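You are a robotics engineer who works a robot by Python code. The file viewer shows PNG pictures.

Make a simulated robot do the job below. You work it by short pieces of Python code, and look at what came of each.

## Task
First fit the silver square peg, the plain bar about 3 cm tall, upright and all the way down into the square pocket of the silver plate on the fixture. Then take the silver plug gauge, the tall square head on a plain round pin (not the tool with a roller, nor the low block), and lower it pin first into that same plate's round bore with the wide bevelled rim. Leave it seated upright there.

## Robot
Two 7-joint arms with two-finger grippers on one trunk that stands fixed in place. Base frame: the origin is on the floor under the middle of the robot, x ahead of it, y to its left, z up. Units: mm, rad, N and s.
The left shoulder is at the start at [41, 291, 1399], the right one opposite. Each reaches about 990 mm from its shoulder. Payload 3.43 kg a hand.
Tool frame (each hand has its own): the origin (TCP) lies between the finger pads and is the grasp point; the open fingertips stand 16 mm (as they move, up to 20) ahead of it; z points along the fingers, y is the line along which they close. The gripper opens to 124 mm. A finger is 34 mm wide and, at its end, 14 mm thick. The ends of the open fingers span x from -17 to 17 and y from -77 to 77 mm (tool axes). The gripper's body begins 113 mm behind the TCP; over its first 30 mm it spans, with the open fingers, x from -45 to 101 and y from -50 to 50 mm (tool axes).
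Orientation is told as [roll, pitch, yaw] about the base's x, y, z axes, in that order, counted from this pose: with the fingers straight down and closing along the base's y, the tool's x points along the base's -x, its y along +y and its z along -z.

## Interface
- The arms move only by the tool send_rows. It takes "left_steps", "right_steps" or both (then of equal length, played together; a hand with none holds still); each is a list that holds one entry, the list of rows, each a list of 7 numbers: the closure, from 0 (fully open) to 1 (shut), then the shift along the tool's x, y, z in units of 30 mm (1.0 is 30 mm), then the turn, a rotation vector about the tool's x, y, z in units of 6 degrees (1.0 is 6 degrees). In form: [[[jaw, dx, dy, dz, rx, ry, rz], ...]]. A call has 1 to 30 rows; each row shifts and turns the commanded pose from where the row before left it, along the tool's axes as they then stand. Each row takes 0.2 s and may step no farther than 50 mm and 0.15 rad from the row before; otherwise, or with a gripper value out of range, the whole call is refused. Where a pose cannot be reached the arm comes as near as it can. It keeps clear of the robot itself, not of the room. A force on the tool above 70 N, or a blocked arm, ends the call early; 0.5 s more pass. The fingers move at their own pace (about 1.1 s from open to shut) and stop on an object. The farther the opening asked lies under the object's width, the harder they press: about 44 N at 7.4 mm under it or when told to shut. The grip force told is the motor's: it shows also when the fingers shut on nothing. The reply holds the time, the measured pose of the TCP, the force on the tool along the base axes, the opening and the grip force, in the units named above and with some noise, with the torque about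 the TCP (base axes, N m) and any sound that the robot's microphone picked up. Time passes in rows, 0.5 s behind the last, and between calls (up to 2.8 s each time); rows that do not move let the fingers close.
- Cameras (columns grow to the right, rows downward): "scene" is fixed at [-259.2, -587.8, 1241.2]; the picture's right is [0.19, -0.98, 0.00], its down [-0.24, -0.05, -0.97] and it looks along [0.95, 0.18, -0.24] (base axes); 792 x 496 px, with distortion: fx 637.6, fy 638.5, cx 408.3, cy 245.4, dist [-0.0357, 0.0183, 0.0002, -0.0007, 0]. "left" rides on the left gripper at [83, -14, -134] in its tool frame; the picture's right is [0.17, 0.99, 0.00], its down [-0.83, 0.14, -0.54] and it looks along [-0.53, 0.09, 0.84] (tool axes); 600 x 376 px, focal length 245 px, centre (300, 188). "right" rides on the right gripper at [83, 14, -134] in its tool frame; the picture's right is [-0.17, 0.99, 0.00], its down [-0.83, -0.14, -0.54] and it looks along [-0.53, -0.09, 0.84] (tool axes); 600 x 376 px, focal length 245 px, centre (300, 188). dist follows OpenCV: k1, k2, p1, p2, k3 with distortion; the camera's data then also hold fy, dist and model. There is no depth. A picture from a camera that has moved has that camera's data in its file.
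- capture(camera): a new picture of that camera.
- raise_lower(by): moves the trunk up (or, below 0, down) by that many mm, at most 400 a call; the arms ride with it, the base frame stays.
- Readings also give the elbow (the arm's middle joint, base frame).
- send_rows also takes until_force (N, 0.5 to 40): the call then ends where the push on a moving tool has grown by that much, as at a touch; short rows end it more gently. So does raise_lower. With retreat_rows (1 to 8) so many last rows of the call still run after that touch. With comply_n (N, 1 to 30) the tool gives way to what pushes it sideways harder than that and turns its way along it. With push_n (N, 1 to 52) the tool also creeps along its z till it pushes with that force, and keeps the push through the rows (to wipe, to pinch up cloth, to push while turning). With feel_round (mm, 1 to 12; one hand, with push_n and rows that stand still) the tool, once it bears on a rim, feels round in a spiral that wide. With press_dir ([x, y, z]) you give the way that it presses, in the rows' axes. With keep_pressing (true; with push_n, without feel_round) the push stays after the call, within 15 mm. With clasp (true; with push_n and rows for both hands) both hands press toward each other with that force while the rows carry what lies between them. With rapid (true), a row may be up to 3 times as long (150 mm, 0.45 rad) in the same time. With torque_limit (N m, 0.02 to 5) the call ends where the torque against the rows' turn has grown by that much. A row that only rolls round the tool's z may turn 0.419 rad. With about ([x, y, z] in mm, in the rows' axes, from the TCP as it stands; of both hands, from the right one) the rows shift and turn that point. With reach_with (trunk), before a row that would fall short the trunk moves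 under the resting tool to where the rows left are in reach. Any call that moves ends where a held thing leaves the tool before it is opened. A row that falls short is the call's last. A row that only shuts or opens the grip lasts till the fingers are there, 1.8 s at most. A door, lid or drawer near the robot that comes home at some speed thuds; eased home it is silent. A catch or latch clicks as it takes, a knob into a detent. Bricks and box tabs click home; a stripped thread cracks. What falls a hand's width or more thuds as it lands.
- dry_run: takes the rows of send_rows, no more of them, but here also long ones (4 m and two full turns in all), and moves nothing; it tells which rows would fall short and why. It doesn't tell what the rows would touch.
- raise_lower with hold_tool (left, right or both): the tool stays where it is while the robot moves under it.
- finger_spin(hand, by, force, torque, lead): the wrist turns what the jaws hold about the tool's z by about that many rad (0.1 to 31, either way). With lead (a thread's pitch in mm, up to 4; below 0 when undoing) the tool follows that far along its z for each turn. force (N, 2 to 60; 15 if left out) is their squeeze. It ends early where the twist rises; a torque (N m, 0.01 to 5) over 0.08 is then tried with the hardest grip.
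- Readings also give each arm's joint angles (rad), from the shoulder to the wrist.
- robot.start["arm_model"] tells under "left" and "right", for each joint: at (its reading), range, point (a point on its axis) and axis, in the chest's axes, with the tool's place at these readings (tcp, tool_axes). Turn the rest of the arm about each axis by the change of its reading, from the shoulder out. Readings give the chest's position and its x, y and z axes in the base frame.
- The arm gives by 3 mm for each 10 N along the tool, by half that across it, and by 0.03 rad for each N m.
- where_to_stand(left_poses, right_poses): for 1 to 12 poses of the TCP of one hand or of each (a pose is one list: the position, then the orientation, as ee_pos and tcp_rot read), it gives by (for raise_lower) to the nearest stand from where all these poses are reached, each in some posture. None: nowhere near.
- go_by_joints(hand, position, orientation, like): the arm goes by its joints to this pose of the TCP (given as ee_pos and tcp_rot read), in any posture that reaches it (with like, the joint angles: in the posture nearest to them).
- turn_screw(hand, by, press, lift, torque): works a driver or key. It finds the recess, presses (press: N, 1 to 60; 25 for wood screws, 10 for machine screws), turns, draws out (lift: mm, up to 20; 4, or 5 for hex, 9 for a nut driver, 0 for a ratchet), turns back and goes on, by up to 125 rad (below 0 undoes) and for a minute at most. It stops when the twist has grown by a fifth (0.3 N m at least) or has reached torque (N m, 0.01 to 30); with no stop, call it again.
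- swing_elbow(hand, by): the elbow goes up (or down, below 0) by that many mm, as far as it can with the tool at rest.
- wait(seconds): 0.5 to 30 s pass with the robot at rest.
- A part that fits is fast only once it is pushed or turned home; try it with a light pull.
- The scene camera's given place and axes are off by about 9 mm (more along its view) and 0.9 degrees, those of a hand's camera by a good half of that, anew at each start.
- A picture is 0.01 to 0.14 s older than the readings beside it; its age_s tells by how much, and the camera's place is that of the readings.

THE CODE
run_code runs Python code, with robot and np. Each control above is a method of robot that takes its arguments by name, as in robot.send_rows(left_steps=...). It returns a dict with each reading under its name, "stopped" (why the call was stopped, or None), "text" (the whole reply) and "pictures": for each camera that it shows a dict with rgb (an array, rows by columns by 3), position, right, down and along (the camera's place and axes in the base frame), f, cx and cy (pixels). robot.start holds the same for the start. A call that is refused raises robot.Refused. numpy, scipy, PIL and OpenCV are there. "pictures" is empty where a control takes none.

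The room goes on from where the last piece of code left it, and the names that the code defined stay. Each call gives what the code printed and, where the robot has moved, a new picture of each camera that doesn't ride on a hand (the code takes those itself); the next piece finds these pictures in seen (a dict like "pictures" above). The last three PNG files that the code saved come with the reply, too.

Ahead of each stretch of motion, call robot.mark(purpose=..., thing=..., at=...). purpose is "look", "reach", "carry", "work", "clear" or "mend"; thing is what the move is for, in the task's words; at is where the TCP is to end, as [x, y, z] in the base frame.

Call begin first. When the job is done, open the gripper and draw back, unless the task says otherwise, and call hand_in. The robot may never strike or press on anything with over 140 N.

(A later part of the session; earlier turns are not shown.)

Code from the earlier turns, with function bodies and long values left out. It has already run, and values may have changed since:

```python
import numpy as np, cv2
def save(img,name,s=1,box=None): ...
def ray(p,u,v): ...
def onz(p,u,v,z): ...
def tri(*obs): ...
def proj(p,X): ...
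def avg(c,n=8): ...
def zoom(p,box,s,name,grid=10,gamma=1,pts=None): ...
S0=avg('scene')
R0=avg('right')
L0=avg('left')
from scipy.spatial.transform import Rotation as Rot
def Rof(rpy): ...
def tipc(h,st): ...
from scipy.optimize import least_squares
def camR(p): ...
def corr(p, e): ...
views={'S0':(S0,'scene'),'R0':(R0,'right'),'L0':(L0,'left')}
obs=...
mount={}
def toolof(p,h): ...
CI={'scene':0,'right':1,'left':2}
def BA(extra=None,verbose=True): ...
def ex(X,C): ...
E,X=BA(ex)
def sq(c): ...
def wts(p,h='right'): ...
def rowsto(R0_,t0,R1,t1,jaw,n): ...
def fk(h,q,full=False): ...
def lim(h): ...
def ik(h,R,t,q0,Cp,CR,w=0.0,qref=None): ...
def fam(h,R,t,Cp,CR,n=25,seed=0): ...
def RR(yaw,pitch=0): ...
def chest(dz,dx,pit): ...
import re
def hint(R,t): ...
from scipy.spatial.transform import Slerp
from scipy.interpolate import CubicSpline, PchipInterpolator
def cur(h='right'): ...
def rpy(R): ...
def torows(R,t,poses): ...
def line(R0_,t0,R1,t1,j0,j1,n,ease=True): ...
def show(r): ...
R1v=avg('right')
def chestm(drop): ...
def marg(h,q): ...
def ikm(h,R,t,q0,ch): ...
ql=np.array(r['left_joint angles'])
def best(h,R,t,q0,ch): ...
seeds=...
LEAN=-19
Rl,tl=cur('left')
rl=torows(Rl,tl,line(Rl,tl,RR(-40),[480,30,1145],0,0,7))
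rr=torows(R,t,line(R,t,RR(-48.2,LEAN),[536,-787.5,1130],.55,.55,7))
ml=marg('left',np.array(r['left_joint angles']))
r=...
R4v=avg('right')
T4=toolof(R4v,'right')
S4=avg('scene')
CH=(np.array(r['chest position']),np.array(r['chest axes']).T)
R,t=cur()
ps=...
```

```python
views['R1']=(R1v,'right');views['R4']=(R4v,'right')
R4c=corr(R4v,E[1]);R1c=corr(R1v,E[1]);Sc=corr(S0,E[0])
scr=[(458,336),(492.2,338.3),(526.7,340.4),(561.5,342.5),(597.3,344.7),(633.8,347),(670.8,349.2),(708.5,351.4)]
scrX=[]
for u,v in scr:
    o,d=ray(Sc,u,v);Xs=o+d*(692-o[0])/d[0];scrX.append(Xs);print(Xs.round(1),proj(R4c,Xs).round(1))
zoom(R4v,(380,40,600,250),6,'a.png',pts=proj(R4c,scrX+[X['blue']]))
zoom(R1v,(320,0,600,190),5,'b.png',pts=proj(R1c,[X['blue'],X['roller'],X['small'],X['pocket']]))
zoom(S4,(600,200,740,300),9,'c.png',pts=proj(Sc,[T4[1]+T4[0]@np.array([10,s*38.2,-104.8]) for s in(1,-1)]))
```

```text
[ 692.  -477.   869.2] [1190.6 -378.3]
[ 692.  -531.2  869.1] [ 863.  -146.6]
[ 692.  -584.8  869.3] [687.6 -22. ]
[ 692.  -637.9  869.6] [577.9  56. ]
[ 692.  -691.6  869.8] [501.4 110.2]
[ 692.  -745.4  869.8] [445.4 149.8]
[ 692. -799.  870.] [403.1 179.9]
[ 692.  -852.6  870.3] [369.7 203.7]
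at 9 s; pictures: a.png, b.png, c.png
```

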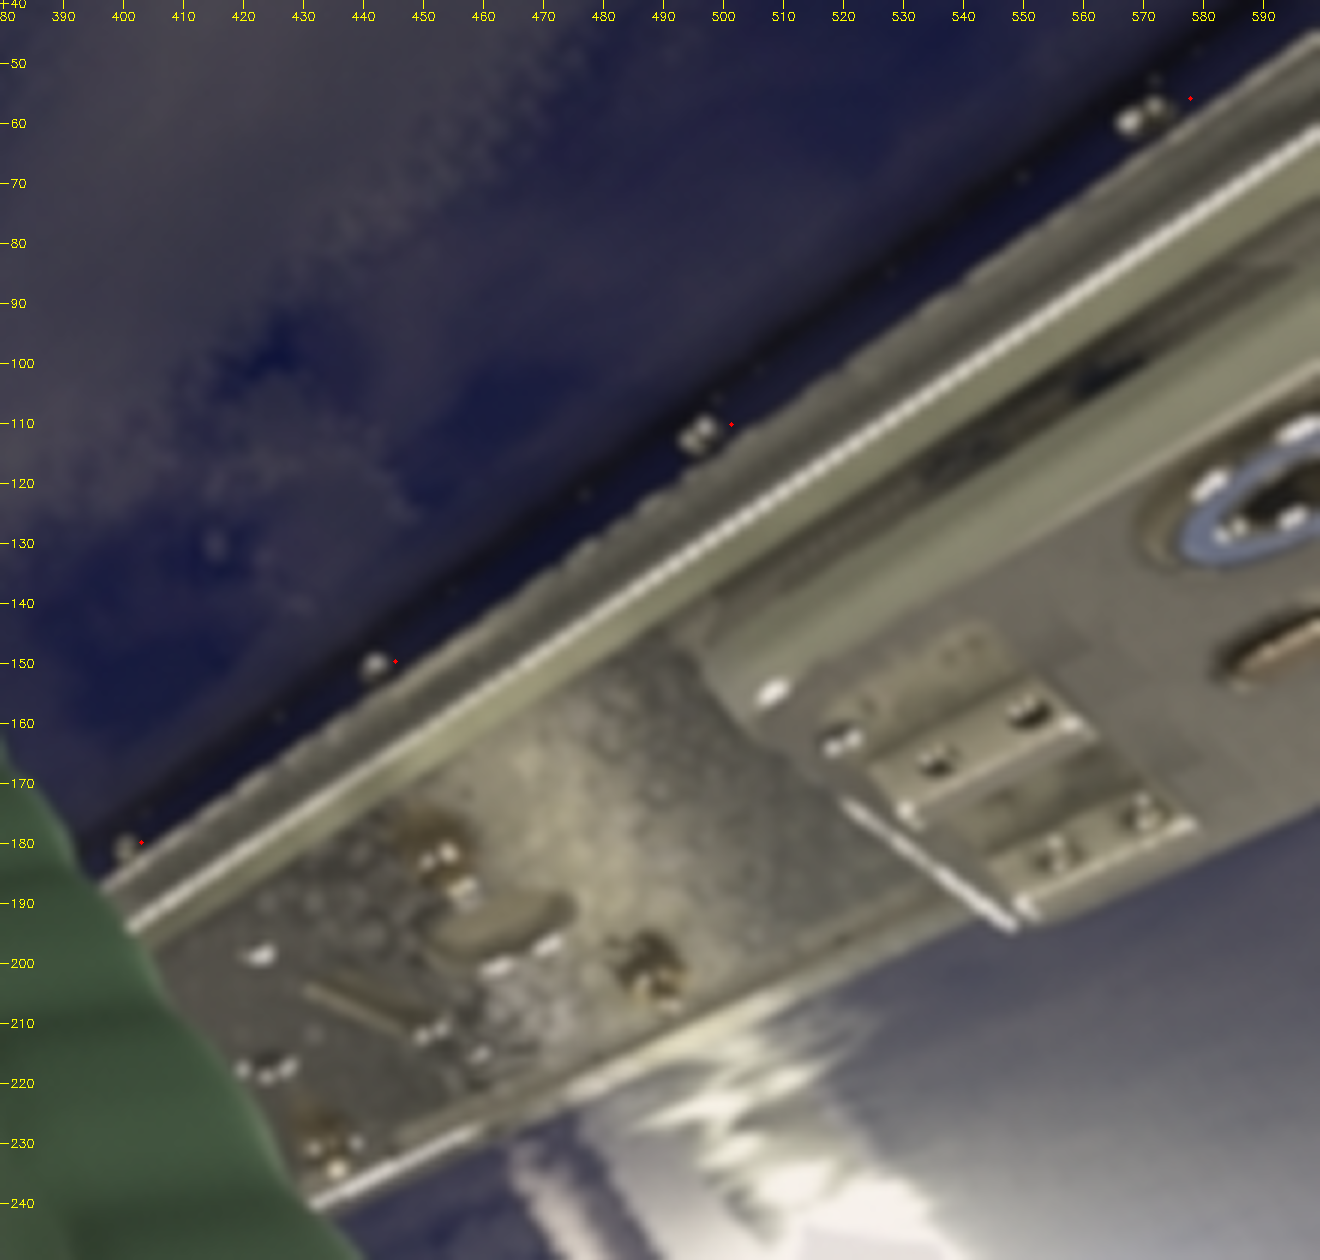

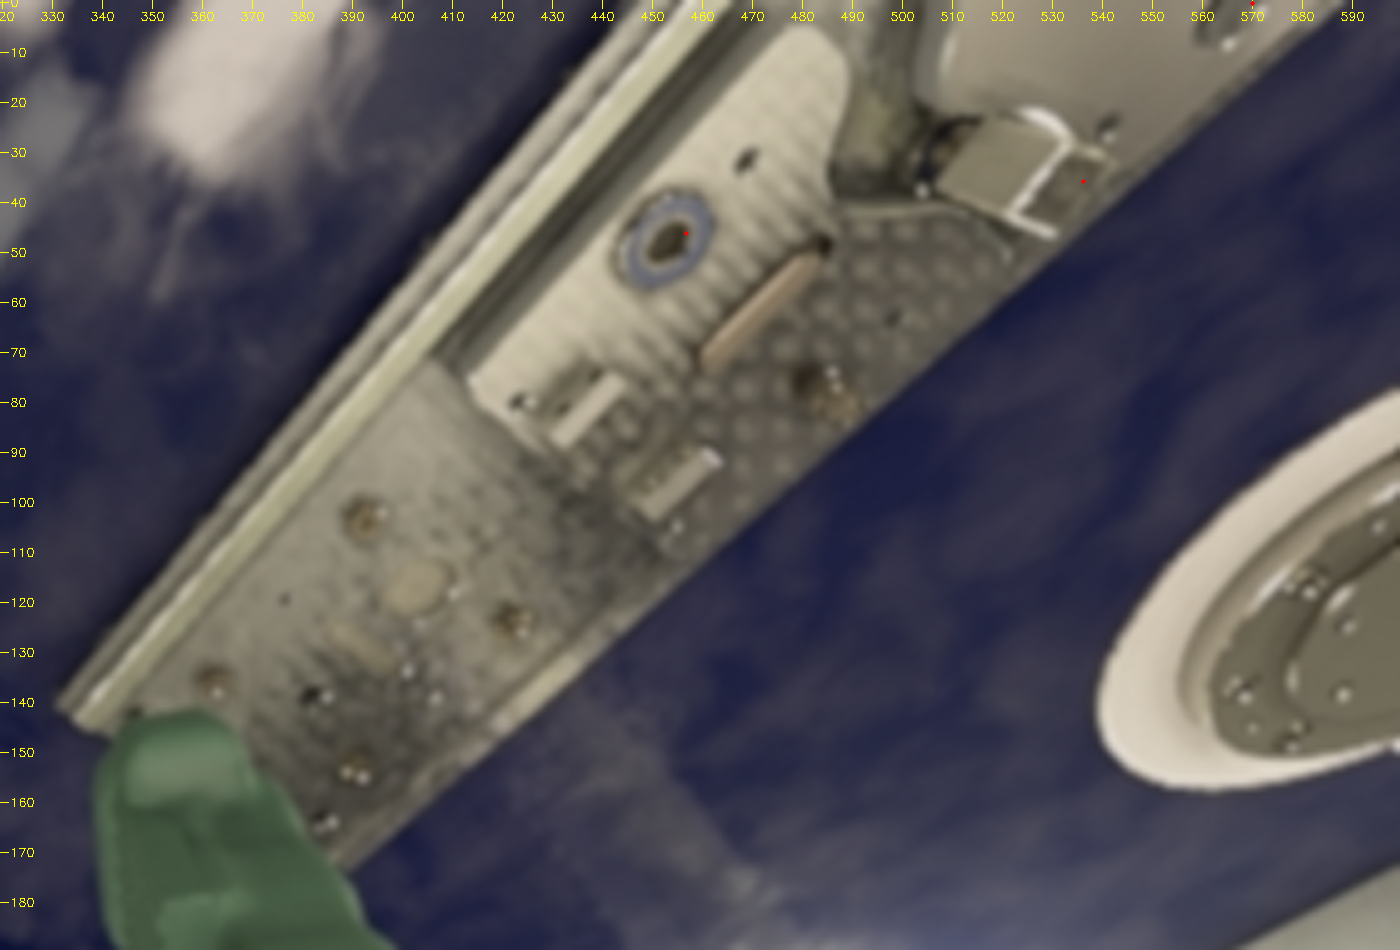

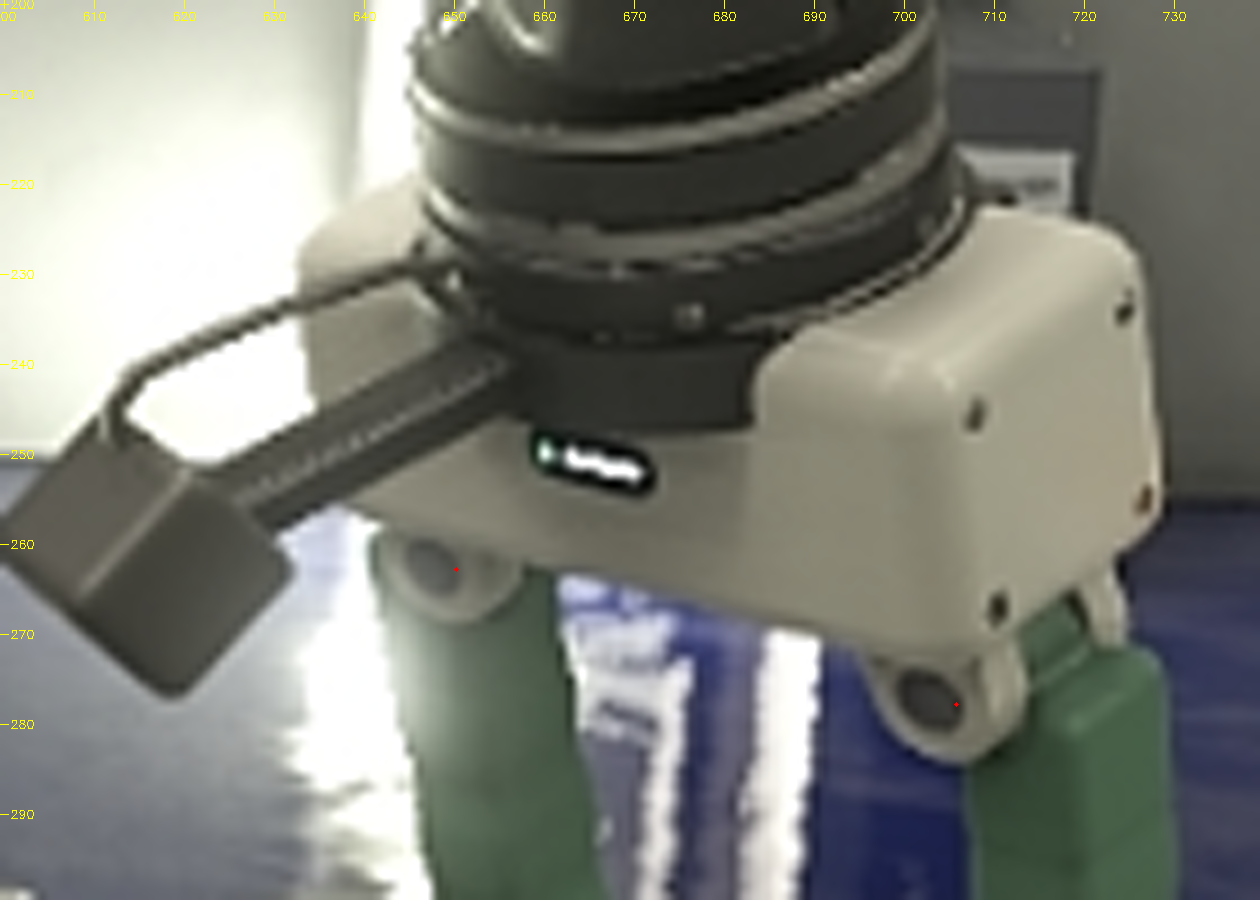

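```python
obs.pop('pegtop')
obs.update({
'p0':dict(S0=(693.5,383.3),R1=(283,51),R4=(277,131),R0=(177.7,163)),
'p1':dict(S0=(681.3,378),R1=(294.3,49),R4=(299.7,126.7),R0=(186,167.3)),
'p2':dict(S0=(689.5,375),R1=(296,61.3),R4=(303.3,143.7),R0=(181.7,173.3)),
'p3':dict(S0=(702,380.2),R1=(285,63),R4=(281.5,147.3),R0=(172.8,168)),
's3':dict(S0=(561.5,342.5),R4=(570.5,58.5)),
's4':dict(S0=(597.3,344.7),R4=(496,112)),
's5':dict(S0=(633.8,347),R4=(442,150.5)),
's6':dict(S0=(670.8,349.2),R4=(400.5,181)),
'basec2':dict(S0=(735,349.5),R1=(331,140.5)),
})
obs['blue'].update(R1=(453,48),R4=(594.5,122));obs['roller'].update(R1=(532,37.5));obs['small'].update(R1=(565.5,3))
hviews={'R0':(R0,'right'),'L0':(L0,'left'),'R1':(R1v,'right'),'R4':(R4v,'right')}
hinge=[('S0','R0',1,(453.2,48)),('S0','R0',-1,(527.6,46.6)),('S0','L0',1,(67,110.3)),('S0','L0',-1,(117.2,110.3)),
('R0','R0',1,(443.7,343.3)),('R0','R0',-1,(158.5,366)),('L0','L0',-1,(170.3,333.8)),('L0','L0',1,(433.7,353)),
('S0','R4',1,(647.7,262.4)),('S0','R4',-1,(702.7,277))]
tips=[('S0','R0',1,(424,163.5)),('S0','R0',-1,(554,166)),('S0','L0',1,(66,197.5)),('S0','L0',-1,(150,199.5))]
def BA(extra=None,verbose=True,sp=.5,sr=.002):
    names=list(obs);hv=list(hviews);nv=len(hv);o=21+6*nv
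    X0=[tri(*[(corr(views[v][0],E[CI[views[v][1]]]),*uv) for v,uv in obs[n].items()])[0] for n in names]
    x0=np.r_[E.ravel(),[10,38,-105],np.zeros(6*nv),np.ravel(X0)]
    TT={v:toolof(*hviews[v]) for v in hv}
    idx={v:[(i,obs[n][v]) for i,n in enumerate(names) if v in obs[n]] for v in views}
    def state(x):
        E=x[:18].reshape(3,6);D=x[21:o].reshape(-1,6);T={};C={}
        for v,d in zip(hv,D):
            R,t=TT[v];R=Rot.from_rotvec(d[3:]).as_matrix()@R;t=t+d[:3];T[v]=(R,t)
        for v,(p,c) in views.items():
            q=dict(p)
            if v in T:
                R,t=T[v];Rc_=R@mount[c][0];q['position']=t+R@mount[c][1];q['right'],q['down'],q['along']=Rc_.T
            C[v]=corr(q,E[CI[c]])
        return E,D,T,C
    def f(x):
        E,D,T,C=state(x);hg=x[18:21];X=x[o:].reshape(-1,3);r=[]
        for v,l in idx.items():
            if l: r+=list(((proj(C[v],X[[i for i,_ in l]])-np.array([uv for _,uv in l]))/0.5).ravel())
        for v,h,s,uv in hinge:
            R,t=T[h]; r+=list((proj(C[v],t+R@(hg*[1,s,1]))-uv)/(0.4 if v=='S0' else 1.0))
        for v,h,s,uv in tips:
            R,t=T[h]; r+=list((proj(C[v],t+R@np.array([-5,s*66,16]))-uv)/np.array([3,1.5]))
        r+=list(E[0]/np.array([5,5,8,.009,.009,.009]))
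        for i in(1,2): r+=list(E[i]/np.array([3,3,4,.006,.006,.006]))
        r+=list((D/np.array([sp]*3+[sr]*3)).ravel())
        if extra: r+=list(extra(dict(zip(names,X)),C))
        return np.array(r)
    s=least_squares(f,x0,loss='soft_l1',f_scale=2,x_scale='jac',max_nfev=30)
    cov=np.linalg.inv(s.jac.T@s.jac);sd=np.sqrt(np.diag(cov))
    E_,D,T,C=state(s.x);X=dict(zip(names,s.x[o:].reshape(-1,3)))
    if verbose:
        print('cost',s.cost,len(s.fun)-len(s.x));print(np.round(E_,4));print(np.round(sd[:18].reshape(3,6),4));print('hinge',s.x[18:21]);print(dict(zip(hv,D.round(3).tolist())))
        for i,n in enumerate(names):
            if verbose is True or n in verbose: print(n,np.round(X[n],1),np.round(sd[o+3*i:o+3+3*i],1),{v:np.round(proj(C[v],X[n])-uv,1).tolist() for v,uv in obs[n].items()})
    return E_,X,T,C
def ex(X,C): 
    return [(X['t1'][2]-X[k][2])/.5 for k in('t2','t3','t4')]+[(X['bore'][2]-X[k][2])/.5 for k in('pocket','small')]+[(X['w2'][2]-X['w1'][2])/.5,(X['w3'][2]-X['w4'][2])/.5]+[(X['p0'][2]-X[k][2])/.3 for k in('p1','p2','p3')]+[(X['s3'][2]-X[k][2])/.5 for k in('s4','s5','s6')]+[(X['basec'][2]-X['basec2'][2])/.7]
E,X,T,C=BA(ex)
print(sq([X['p%d'%i] for i in range(4)]))
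```

```text
cost 30.523361992653868 115
[[-4.9851 -5.4631 -3.2083  0.0088 -0.001   0.0061]
 [-0.7162  0.3233 -2.5535  0.0043  0.0021  0.0031]
 [-0.7229  0.0761 -7.4781  0.0029  0.0091  0.0018]]
[[1.7282 2.1123 0.9545 0.0024 0.0021 0.001 ]
 [0.3852 1.0479 0.9297 0.0022 0.002  0.002 ]
 [0.4001 1.0749 1.0126 0.0036 0.003  0.0025]]
hinge [  12.95098974   38.22508806 -105.14644087]
{'R0': [-0.441, -0.046, 0.224, 0.0, 0.0, -0.0], 'L0': [0.088, -0.095, -0.286, 0.001, 0.001, 0.0], 'R1': [0.042, 0.089, -0.099, -0.0, 0.0, -0.0], 'R4': [0.295, 0.008, 0.106, 0.0, -0.0, -0.0]}
t1 [ 561.9 -257.3  906.3] [1.7 0.9 1.3] {'S0': [0.3, -0.2], 'R0': [0.5, 0.3], 'L0': [-0.0, -0.3]}
t2 [ 561.4 -103.6  906.4] [1.8 1.  1.3] {'S0': [0.4, 0.3], 'R0': [0.2, 0.3], 'L0': [0.2, -0.2]}
t3 [ 666.  -103.1  906.3] [2.1 1.1 1.3] {'S0': [0.0, 0.1], 'R0': [0.0, 0.1], 'L0': [0.0, -0.0]}
t4 [ 665.8 -258.   906.4] [2.  0.9 1.3] {'S0': [-0.1, 0.3], 'R0': [-0.0, 0.6], 'L0': [0.0, -0.3]}
w1 [ 777.7 -106.   980. ] [2.4 1.1 1.5] {'S0': [0.1, -0.0], 'R0': [0.1, -0.2], 'L0': [0.0, 0.1]}
w2 [776.3  65.3 980. ] [2.9 1.5 1.5] {'S0': [0.0, 0.1], 'L0': [0.0, 0.0]}
w3 [776.1  65.1 869.9] [3.2 1.7 1.8] {'S0': [0.1, -0.1], 'L0': [0.1, -0.1]}
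w4 [ 777.  -106.7  869.9] [2.7 1.4 1.8] {'R0': [0.0, 0.0], 'L0': [-0.0, -0.0]}
tab [ 614.2 -272.2  864.1] [2.4 1.2 1.8] {'S0': [0.1, 0.0], 'R0': [0.1, -0.0]}
zero [ 582.9 -122.2  910.9] [1.9 0.9 1.4] {'S0': [-0.2, 0.1], 'R0': [-0.1, -0.4], 'L0': [-0.2, 0.5]}
bush [597.6 -20.7 871.5] [2.1 1.2 1.5] {'S0': [0.2, 0.0], 'R0': [0.1, -0.1], 'L0': [0.1, 0.1]}
corner [489.7  98.1 858. ] [2.  1.3 1.6] {'S0': [0.2, 0.0], 'L0': [0.2, -0.1]}
basec [ 689.2 -417.1  873. ] [2.1 1.  1.5] {'S0': [-0.2, 0.2], 'R0': [-0.2, 0.0], 'L0': [-0.1, 0.1]}
rackc [ 708.2 -411.4  899.8] [2.1 1.  1.6] {'S0': [-0.6, 0.3], 'R0': [-0.4, 0.3], 'L0': [-0.2, 0.1]}
bore [ 743.2 -534.7  892. ] [2.4 1.1 1.7] {'S0': [0.1, 0.1], 'R0': [0.1, 0.0]}
pocket [ 782.  -534.3  892. ] [2.6 1.1 1.7] {'S0': [0.2, 0.0], 'R0': [0.2, -0.0]}
small [ 824.  -534.6  891.9] [2.2 1.1 1.7] {'S0': [0.1, -0.0], 'R0': [0.1, 0.5], 'R1': [-0.1, -0.2]}
gauge [ 743.3 -429.4  928.6] [2.2 1.  1.5] {'S0': [0.1, -0.4], 'R0': [-0.2, -0.8], 'L0': [0.1, 0.2]}
roller [ 801.5 -589.3  924.7] [2.3 1.1 1.8] {'S0': [0.1, -0.1], 'R0': [0.3, -0.0], 'R1': [-0.1, -0.0]}
low [ 853.7 -430.5  914. ] [2.7 1.2 1.8] {'S0': [0.3, -0.0], 'R0': [0.4, 0.0], 'L0': [0.0, -0.1]}
blue [ 738.1 -653.2  895.6] [1.8 1.  1.5] {'S0': [0.4, 0.2], 'R0': [0.1, 0.0], 'R1': [-0.1, 0.2], 'R4': [0.2, -0.1]}
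p0 [ 522.6 -793.4  890.5] [1.  1.  1.2] {'S0': [-0.1, 0.0], 'R1': [-0.1, 0.1], 'R4': [0.5, -0.1], 'R0': [-1.1, -0.8]}
p1 [ 535.8 -781.4  890.4] [1.  1.  1.2] {'S0': [-0.2, 0.1], 'R1': [0.2, -0.3], 'R4': [0.0, 0.2], 'R0': [-0.8, -0.1]}
p2 [ 547.5 -794.3  890.5] [1.1 1.  1.2] {'S0': [0.1, -0.1], 'R1': [0.6, -0.3], 'R4': [-0.2, 0.0], 'R0': [-0.1, 0.0]}
p3 [ 533.7 -806.4  890.5] [1.  1.  1.2] {'S0': [0.2, 0.0], 'R1': [-0.0, 0.1], 'R4': [0.0, -0.3], 'R0': [-0.0, 0.2]}
s3 [ 690.6 -638.5  866.9] [2.1 1.  1.6] {'S0': [-0.2, -0.0], 'R4': [-0.1, 0.0]}
s4 [ 690.7 -692.7  866.9] [2.2 1.  1.6] {'S0': [-0.1, 0.0], 'R4': [-0.0, 0.0]}
s5 [ 690.5 -746.3  866.9] [2.2 1.2 1.6] {'S0': [-0.4, 0.0], 'R4': [-0.2, 0.2]}
s6 [ 691.6 -800.8  866.8] [2.2 1.4 1.6] {'S0': [-0.1, -0.1], 'R4': [-0.1, 0.0]}
basec2 [ 691.  -891.2  872.9] [1.9 1.5 1.5] {'S0': [-0.3, -0.1], 'R1': [-0.3, 0.3]}
(array([ 534.9, -793.9]), array([17.9, 17.5, 18.4, 17. ]), array([42.5, 42.1, 41.1, 40.3]))
at 9 s; pictures: none, as the robot has not moved
```

```python
R,t=cur();Rg=RR(-48.2,LEAN);tg=np.array([534.3,-793.4,895.5])
ps=line(R,t,Rg,tg,.58,.72,6)
robot.mark(purpose='reach',thing='silver square peg',at=tg.tolist())
r=robot.send_rows(right_steps=[torows(R,t,ps)])
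def brief(r):
    print('stopped',r['stopped'],{k:r[k] for k in('t','right_ee_pos','right_tcp_rot','right_wrist_force','right_moment','right_grip_width','right_grasp_force','right_joint angles','chest position') if k in r})
    ex_=[l for l in r['text'].split('\n') if not re.match(r'(left|right)_|t:|chest|trunk travel|(left|right) joints allow',l)]
    if ex_: print(ex_)
brief(r)
R5v=avg('right');T5=toolof(R5v,'right');print(T5[1],rpy(T5[0]));S5=avg('scene')
pc=np.mean([X['p%d'%i] for i in range(4)],0)
print('peg top in tool',T5[0].T@(pc-T5[1]))
R5c=corr(R5v,E[1])
zoom(R5v,(230,130,380,260),7,'a.png',gamma=.7,pts=proj(R5c,[X['p%d'%i] for i in range(4)]+[T5[1]+T5[0]@np.array([x,y,z]) for x,y,z in((17,0,16),(17,0,10),(0,0,0),(17,17,16),(17,-17,16))]))
zoom(S5,(650,330,740,415),10,'b.png',gamma=.7)
```

```text
stopped None {'t': 11.5, 'right_ee_pos': [536.0, -793.6, 894.9], 'right_tcp_rot': [-0.002, -0.333, -0.84], 'right_wrist_force': [-0.1, -1.0, 0.4], 'right_moment': [-0.02, 0.02, -0.01], 'right_grip_width': 34.7, 'right_grasp_force': 0.1, 'right_joint angles': [-0.138, 1.916, 0.309, 1.358, -0.983, 0.082, 2.484], 'chest position': [76.6, 0.3, 1209.8]}
[ 535.93347017 -793.05815129  894.64369763] [ -0.1  -19.09 -48.23]
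peg top in tool [ 1.41634887 -1.3108127   3.91400133]
at 12 s; pictures: scene, a.png, b.png
```

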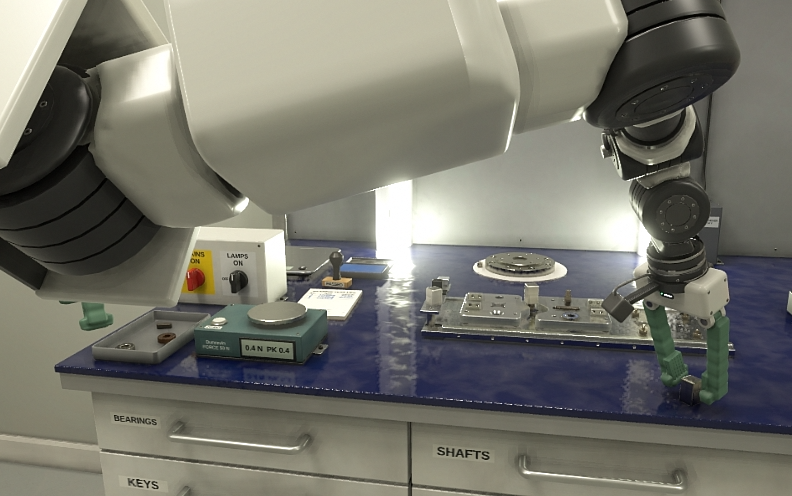

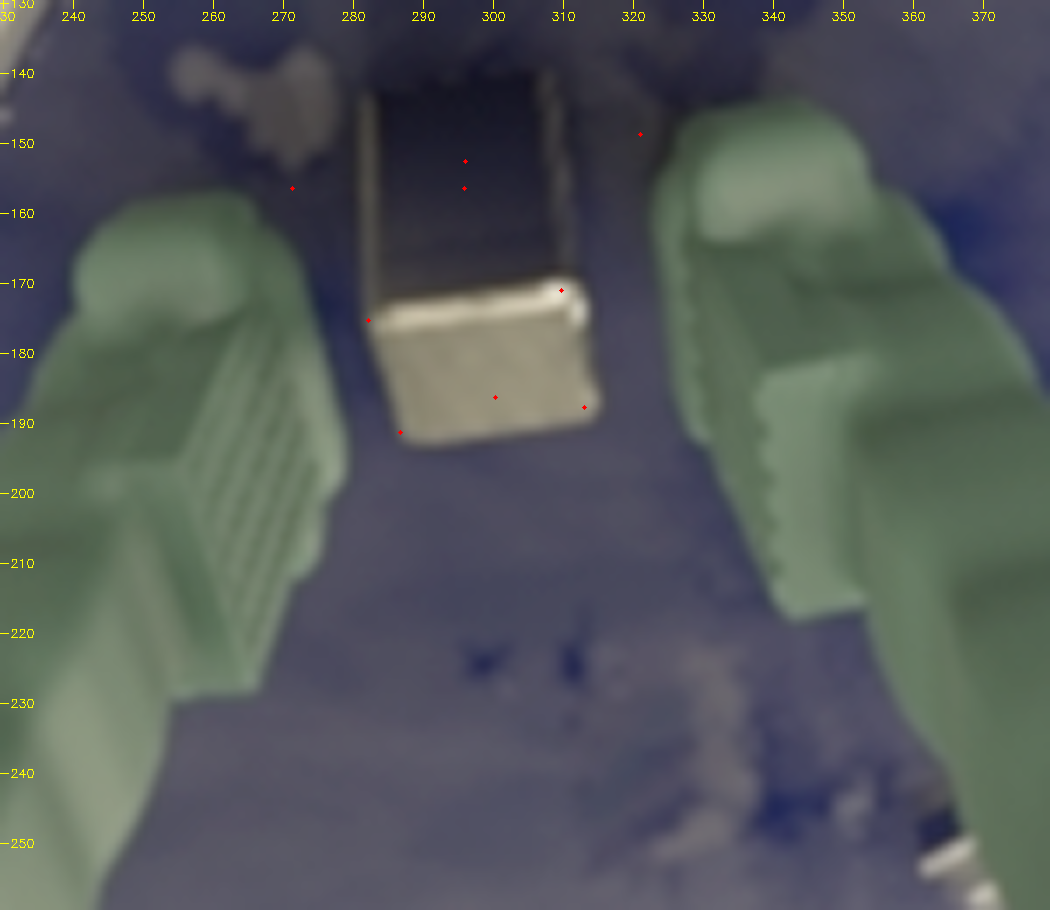

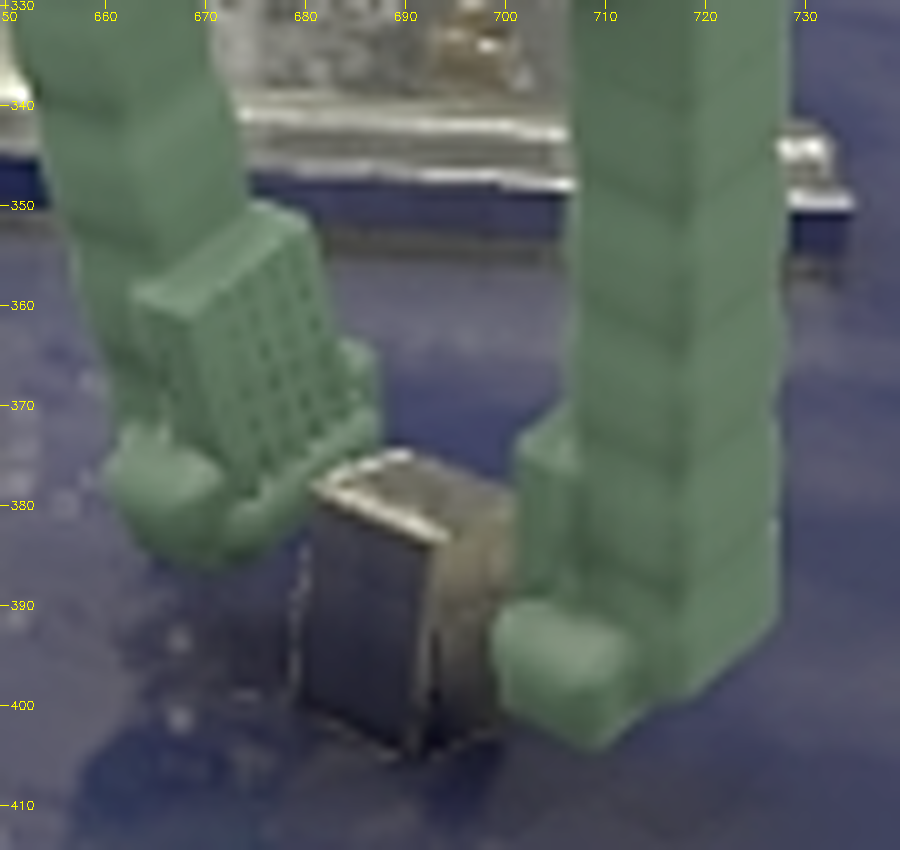

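```python
rows=[[.76,0,-1.0/30,0,0,0,0],[.80,0,0,0,0,0,0],[.84,0,0,0,0,0,0],[1,0,0,0,0,0,0],[1,0,0,0,0,0,0]]
r=robot.send_rows(right_steps=[rows]);brief(r)
R6v=avg('right');T6=toolof(R6v,'right');print(T6[1],rpy(T6[0]));S6=avg('scene')
R6c=corr(R6v,E[1])
zoom(R6v,(250,125,360,225),9,'a.png',gamma=.7,pts=proj(R6c,[X['p%d'%i] for i in range(4)]))
zoom(S6,(650,330,740,415),10,'b.png',gamma=.7,pts=[obs['p%d'%i]['S0'] for i in range(4)])
```

```text
stopped None {'t': 13.0, 'right_ee_pos': [535.1, -793.8, 895.5], 'right_tcp_rot': [-0.002, -0.333, -0.84], 'right_wrist_force': [-0.2, 0.4, 0.1], 'right_moment': [-0.01, 0.0, -0.02], 'right_grip_width': 19.3, 'right_grasp_force': 43.7, 'right_joint angles': [-0.134, 1.915, 0.309, 1.354, -0.983, 0.082, 2.48], 'chest position': [76.6, 0.3, 1209.8]}
[ 536.08252947 -793.57011129  894.79076648] [ -0.06 -19.12 -48.26]
at 13 s; pictures: scene, a.png, b.png
```

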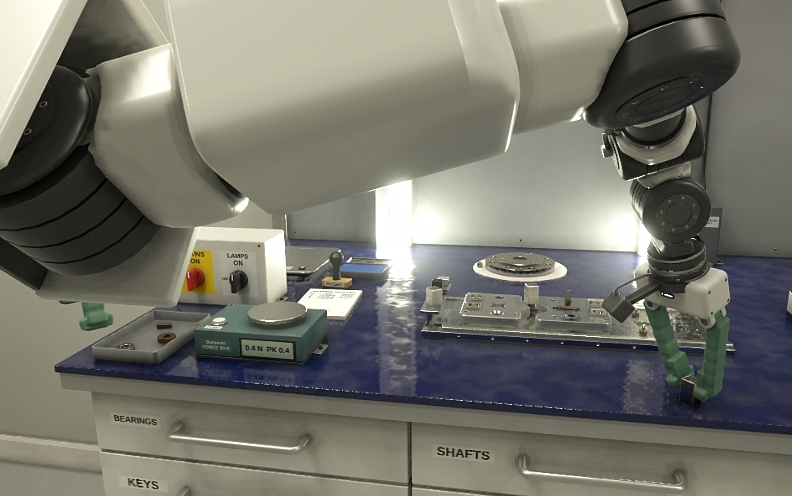

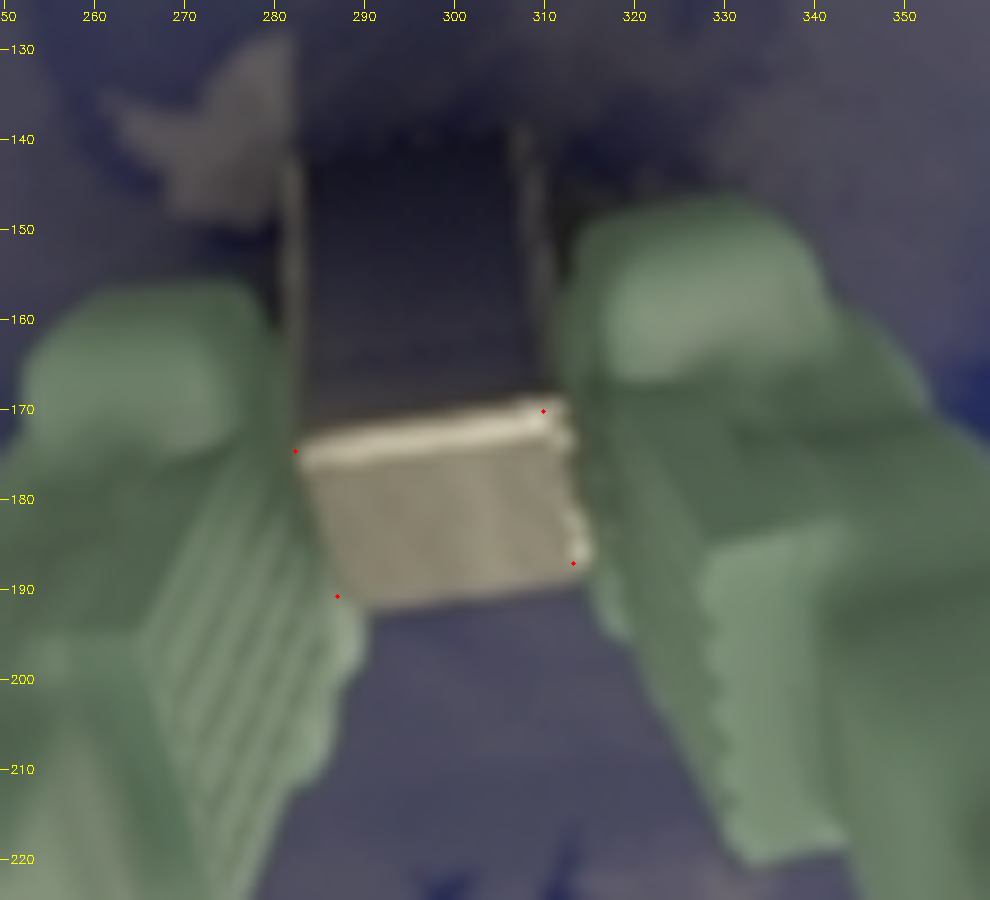

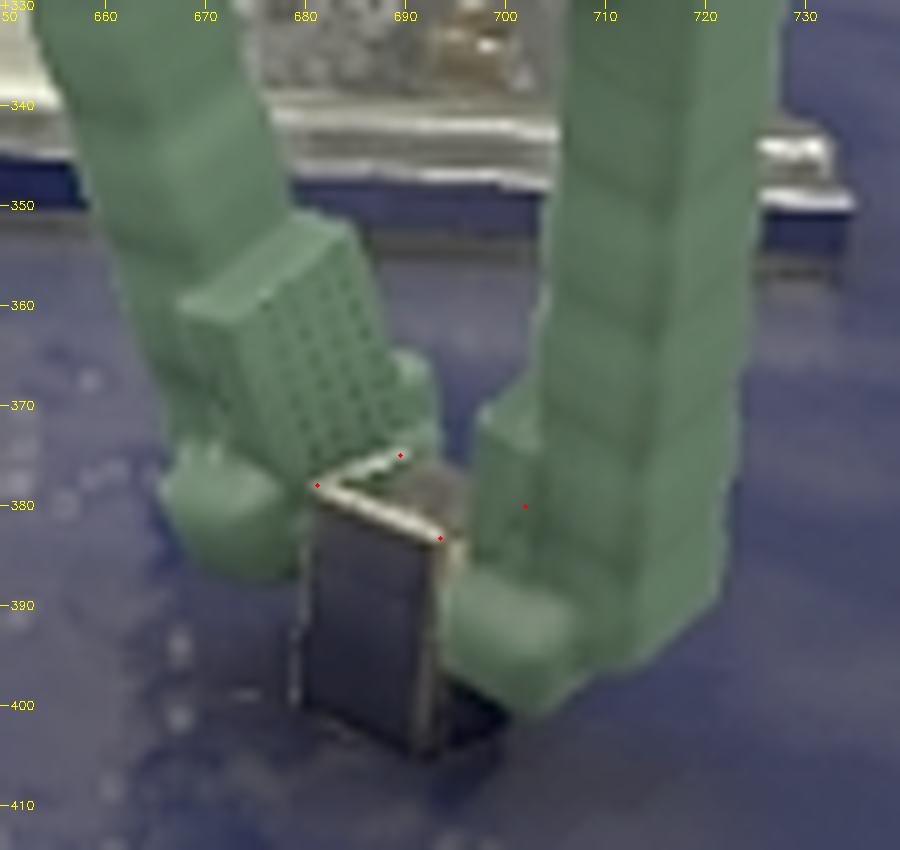

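```python
Sc=corr(S0,E[0])
for z in(858,859,860,861): print(z,proj(Sc,[X['p0'][0]-.5,X['p0'][1],z]).round(1),proj(R6c,[X['p0'][0],X['p0'][1],z]).round(1))
def spline(R0_,R1,wps,n,j0,j1,rs=(0,1),js=(0,1)):
    wps=np.array(wps,float);s=np.r_[0,np.cumsum(np.linalg.norm(np.diff(wps,axis=0),axis=1)**.7)];s/=s[-1]
    f=PchipInterpolator(s,wps);sl=Slerp([0,1],Rot.from_matrix([R0_,R1]));out=[]
    for i in range(1,n+1):
        u=i/n;u=.6*u+.4*(.5-.5*np.cos(np.pi*u))
        a=np.clip((u-rs[0])/(rs[1]-rs[0]),0,1);a=.5*a+.5*(.5-.5*np.cos(np.pi*a))
        b=np.clip((u-js[0])/(js[1]-js[0]),0,1)
        out.append((sl(a).as_matrix(),f(u),j0+(j1-j0)*b))
    return out
R,t=cur();t=np.array([535.4,-793.7,895.1]);R=RR(-48.2,-19.1)
Rp=RR(0.2,-19.1)
ps=spline(R,Rp,[t,t+[1,1,28],[590,-725,965],[715,-570,970],[781,-534.3,948]],20,1,1,rs=(.12,.95))
rows=torows(R,t,ps);print(np.abs(np.array(rows)).max(0).round(2));print(np.array([p[1] for p in ps]).round(0))
d=robot.dry_run(right_steps=[rows]);print(d['text'])
if 'every row' in d['text']:
    robot.mark(purpose='carry',thing='silver square peg',at=[782,-534,912])
    r=robot.send_rows(right_steps=[rows]);brief(r)
    R7v=avg('right',12);T7=toolof(R7v,'right');print(T7[1],rpy(T7[0]));S7=avg('scene')
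    save(R7v['rgb'],'r.png',2)
    zoom(R7v,(230,60,380,200),7,'a.png',gamma=.8)
    zoom(S7,(440,240,570,330),9,'b.png',gamma=.8)
```

```text
858 [690.8 407.1] [281.9 141.2]
859 [690.9 406.4] [281.9 142.1]
860 [691.  405.6] [281.9 143. ]
861 [691.1 404.9] [281.9 143.9]
[1.   0.44 1.05 0.37 0.25 0.   0.72]
[[ 536. -794.  904.]
 [ 536. -793.  914.]
 [ 537. -793.  924.]
 [ 541. -787.  934.]
 [ 550. -776.  945.]
 [ 564. -758.  955.]
 [ 579. -738.  963.]
 [ 595. -719.  965.]
 [ 611. -697.  967.]
 [ 628. -673.  968.]
 [ 647. -647.  969.]
 [ 666. -622.  969.]
 [ 684. -599.  970.]
 [ 702. -581.  970.]
 [ 718. -568.  970.]
 [ 733. -558.  968.]
 [ 747. -549.  963.]
 [ 760. -543.  958.]
 [ 771. -538.  953.]
 [ 781. -534.  948.]]
every row is in reach
stopped None {'t': 17.6, 'right_ee_pos': [780.1, -532.6, 948.7], 'right_tcp_rot': [0.006, -0.338, 0.007], 'right_wrist_force': [0.9, -0.7, -0.7], 'right_moment': [-0.01, -0.01, -0.01], 'right_grip_width': 19.3, 'right_grasp_force': 44.3, 'right_joint angles': [-0.517, 2.501, 0.56, 1.082, -0.733, 0.494, 2.169], 'chest position': [76.3, 0.1, 1209.8]}
[ 779.14024263 -532.77795086  948.28997665] [  0.31 -19.44   0.23]
at 18 s; pictures: scene, r.png, a.png, b.png
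```

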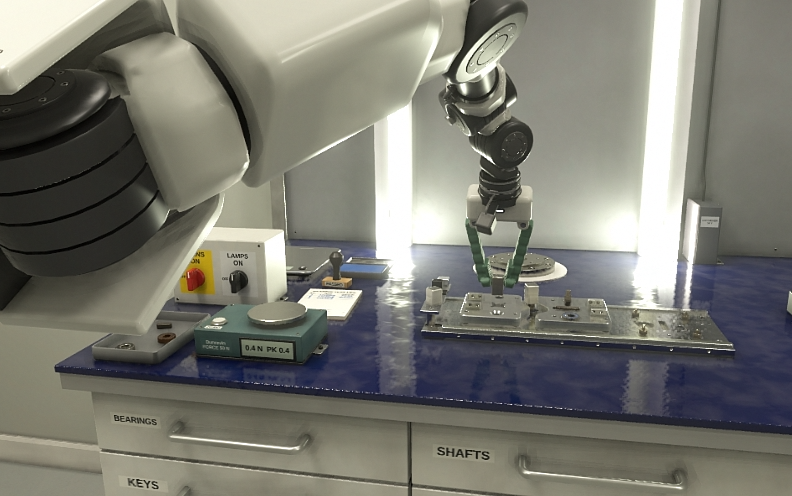

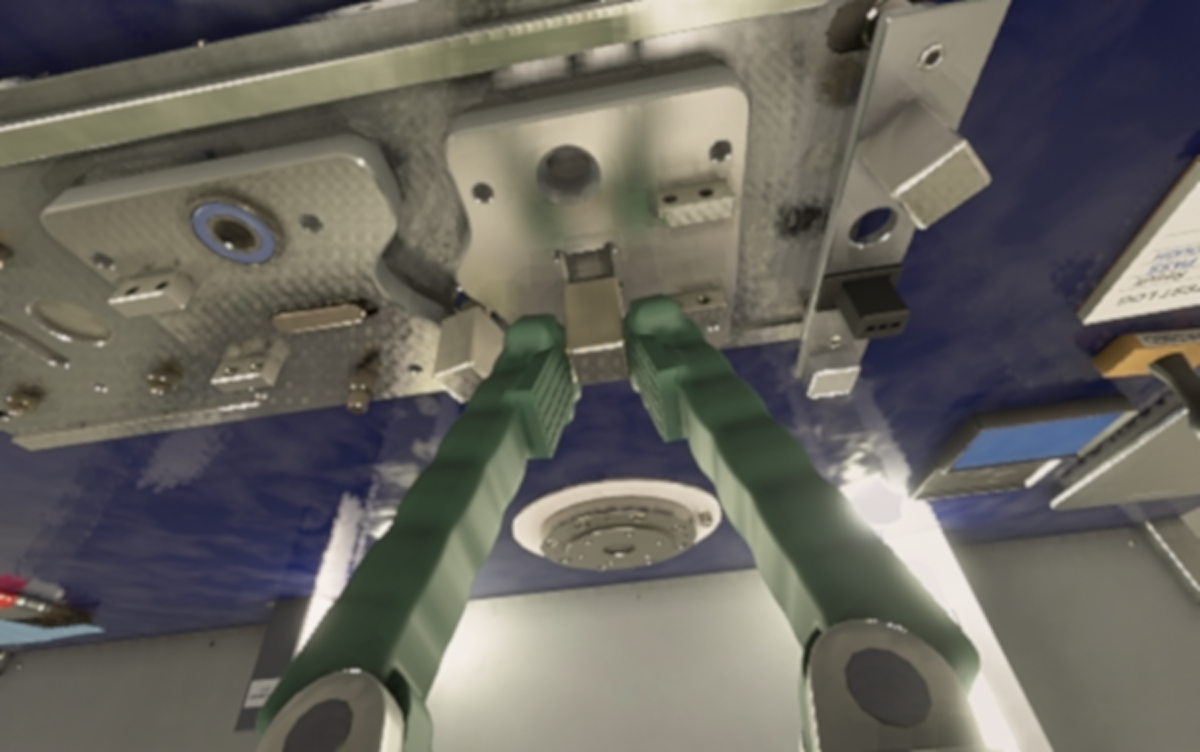

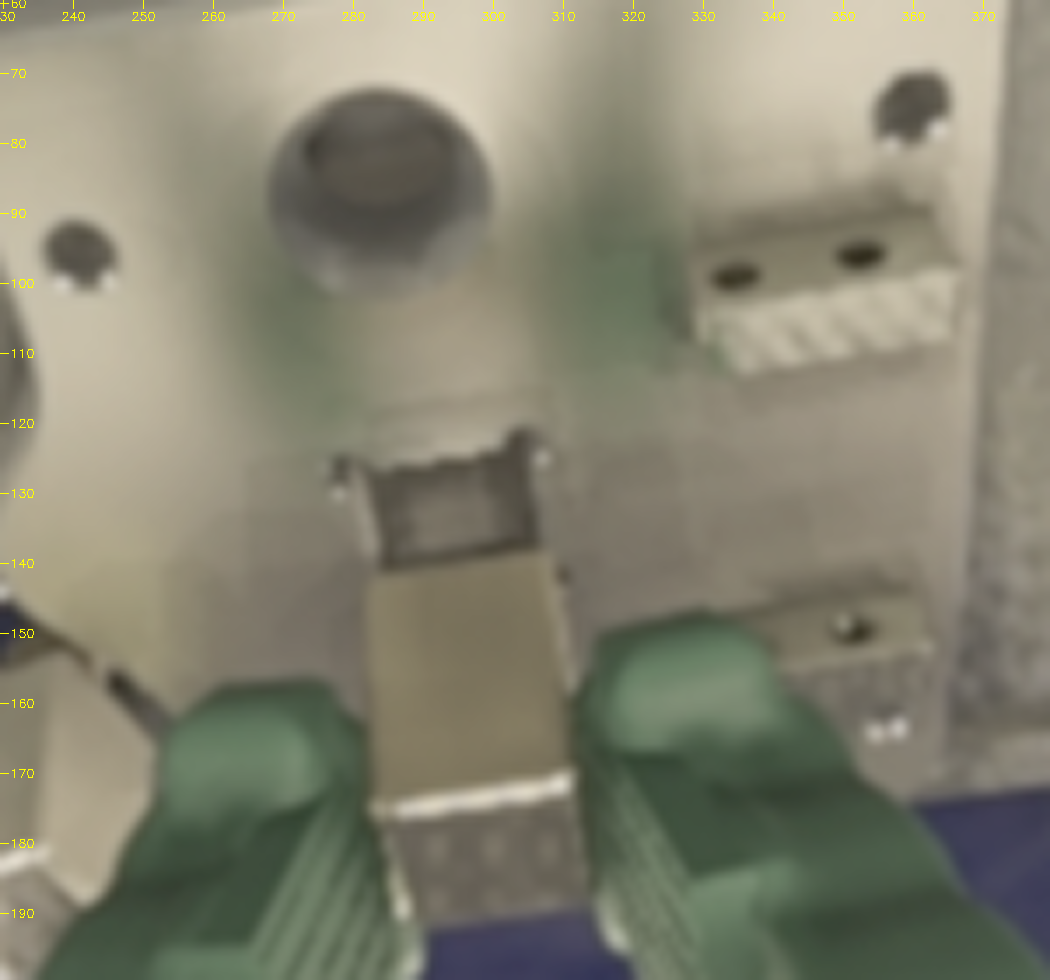

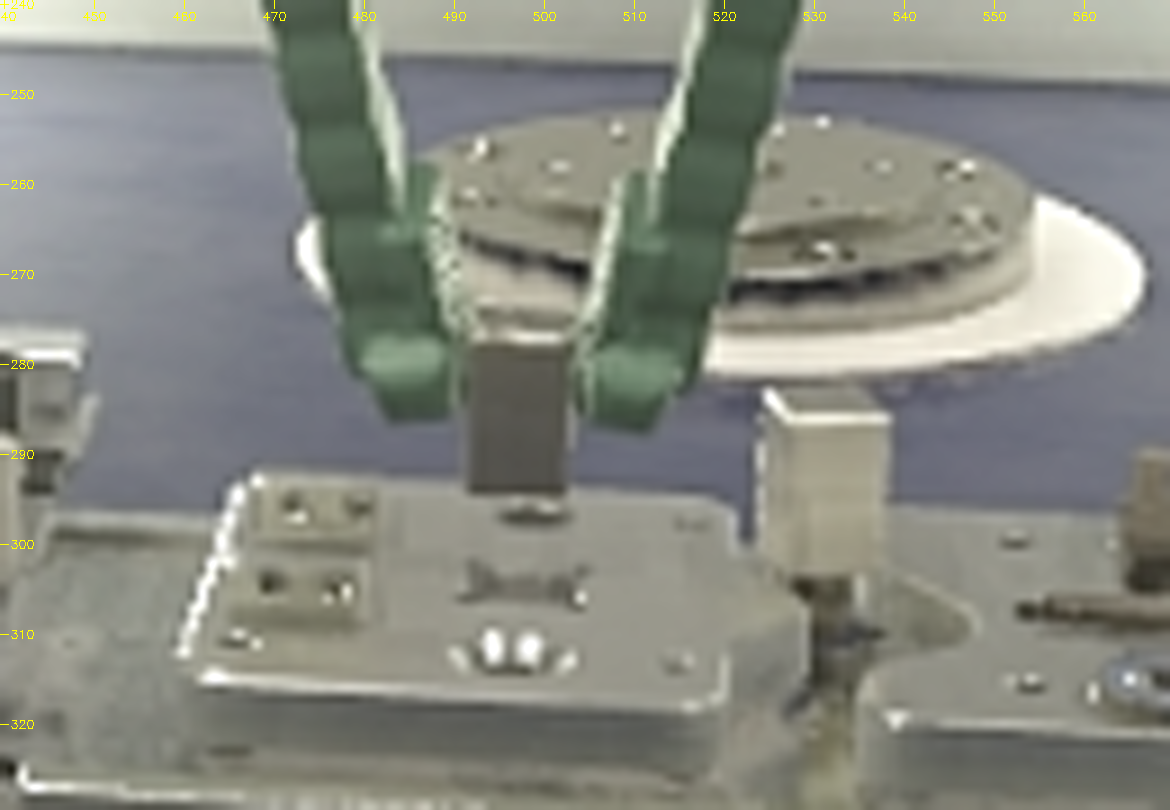

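```python
def enh(p,box,s,name,grid=5,pts=None,lo=1,hi=99):
    q=dict(p);a=p['rgb'].astype(float);c=a[box[1]:box[3],box[0]:box[2]]
    l,h=np.percentile(c,lo),np.percentile(c,hi);q['rgb']=np.clip((a-l)/(h-l)*255,0,255).astype(np.uint8);zoom(q,box,s,name,grid=grid,pts=pts)
R7v=avg('right',25)
enh(R7v,(265,110,325,180),16,'a.png')
enh(R7v,(395,0,515,205),6,'b.png',grid=10)
enh(R7v,(80,60,260,215),7,'c.png',grid=10)
```

```text
at 18 s; pictures: a.png, b.png, c.png
```

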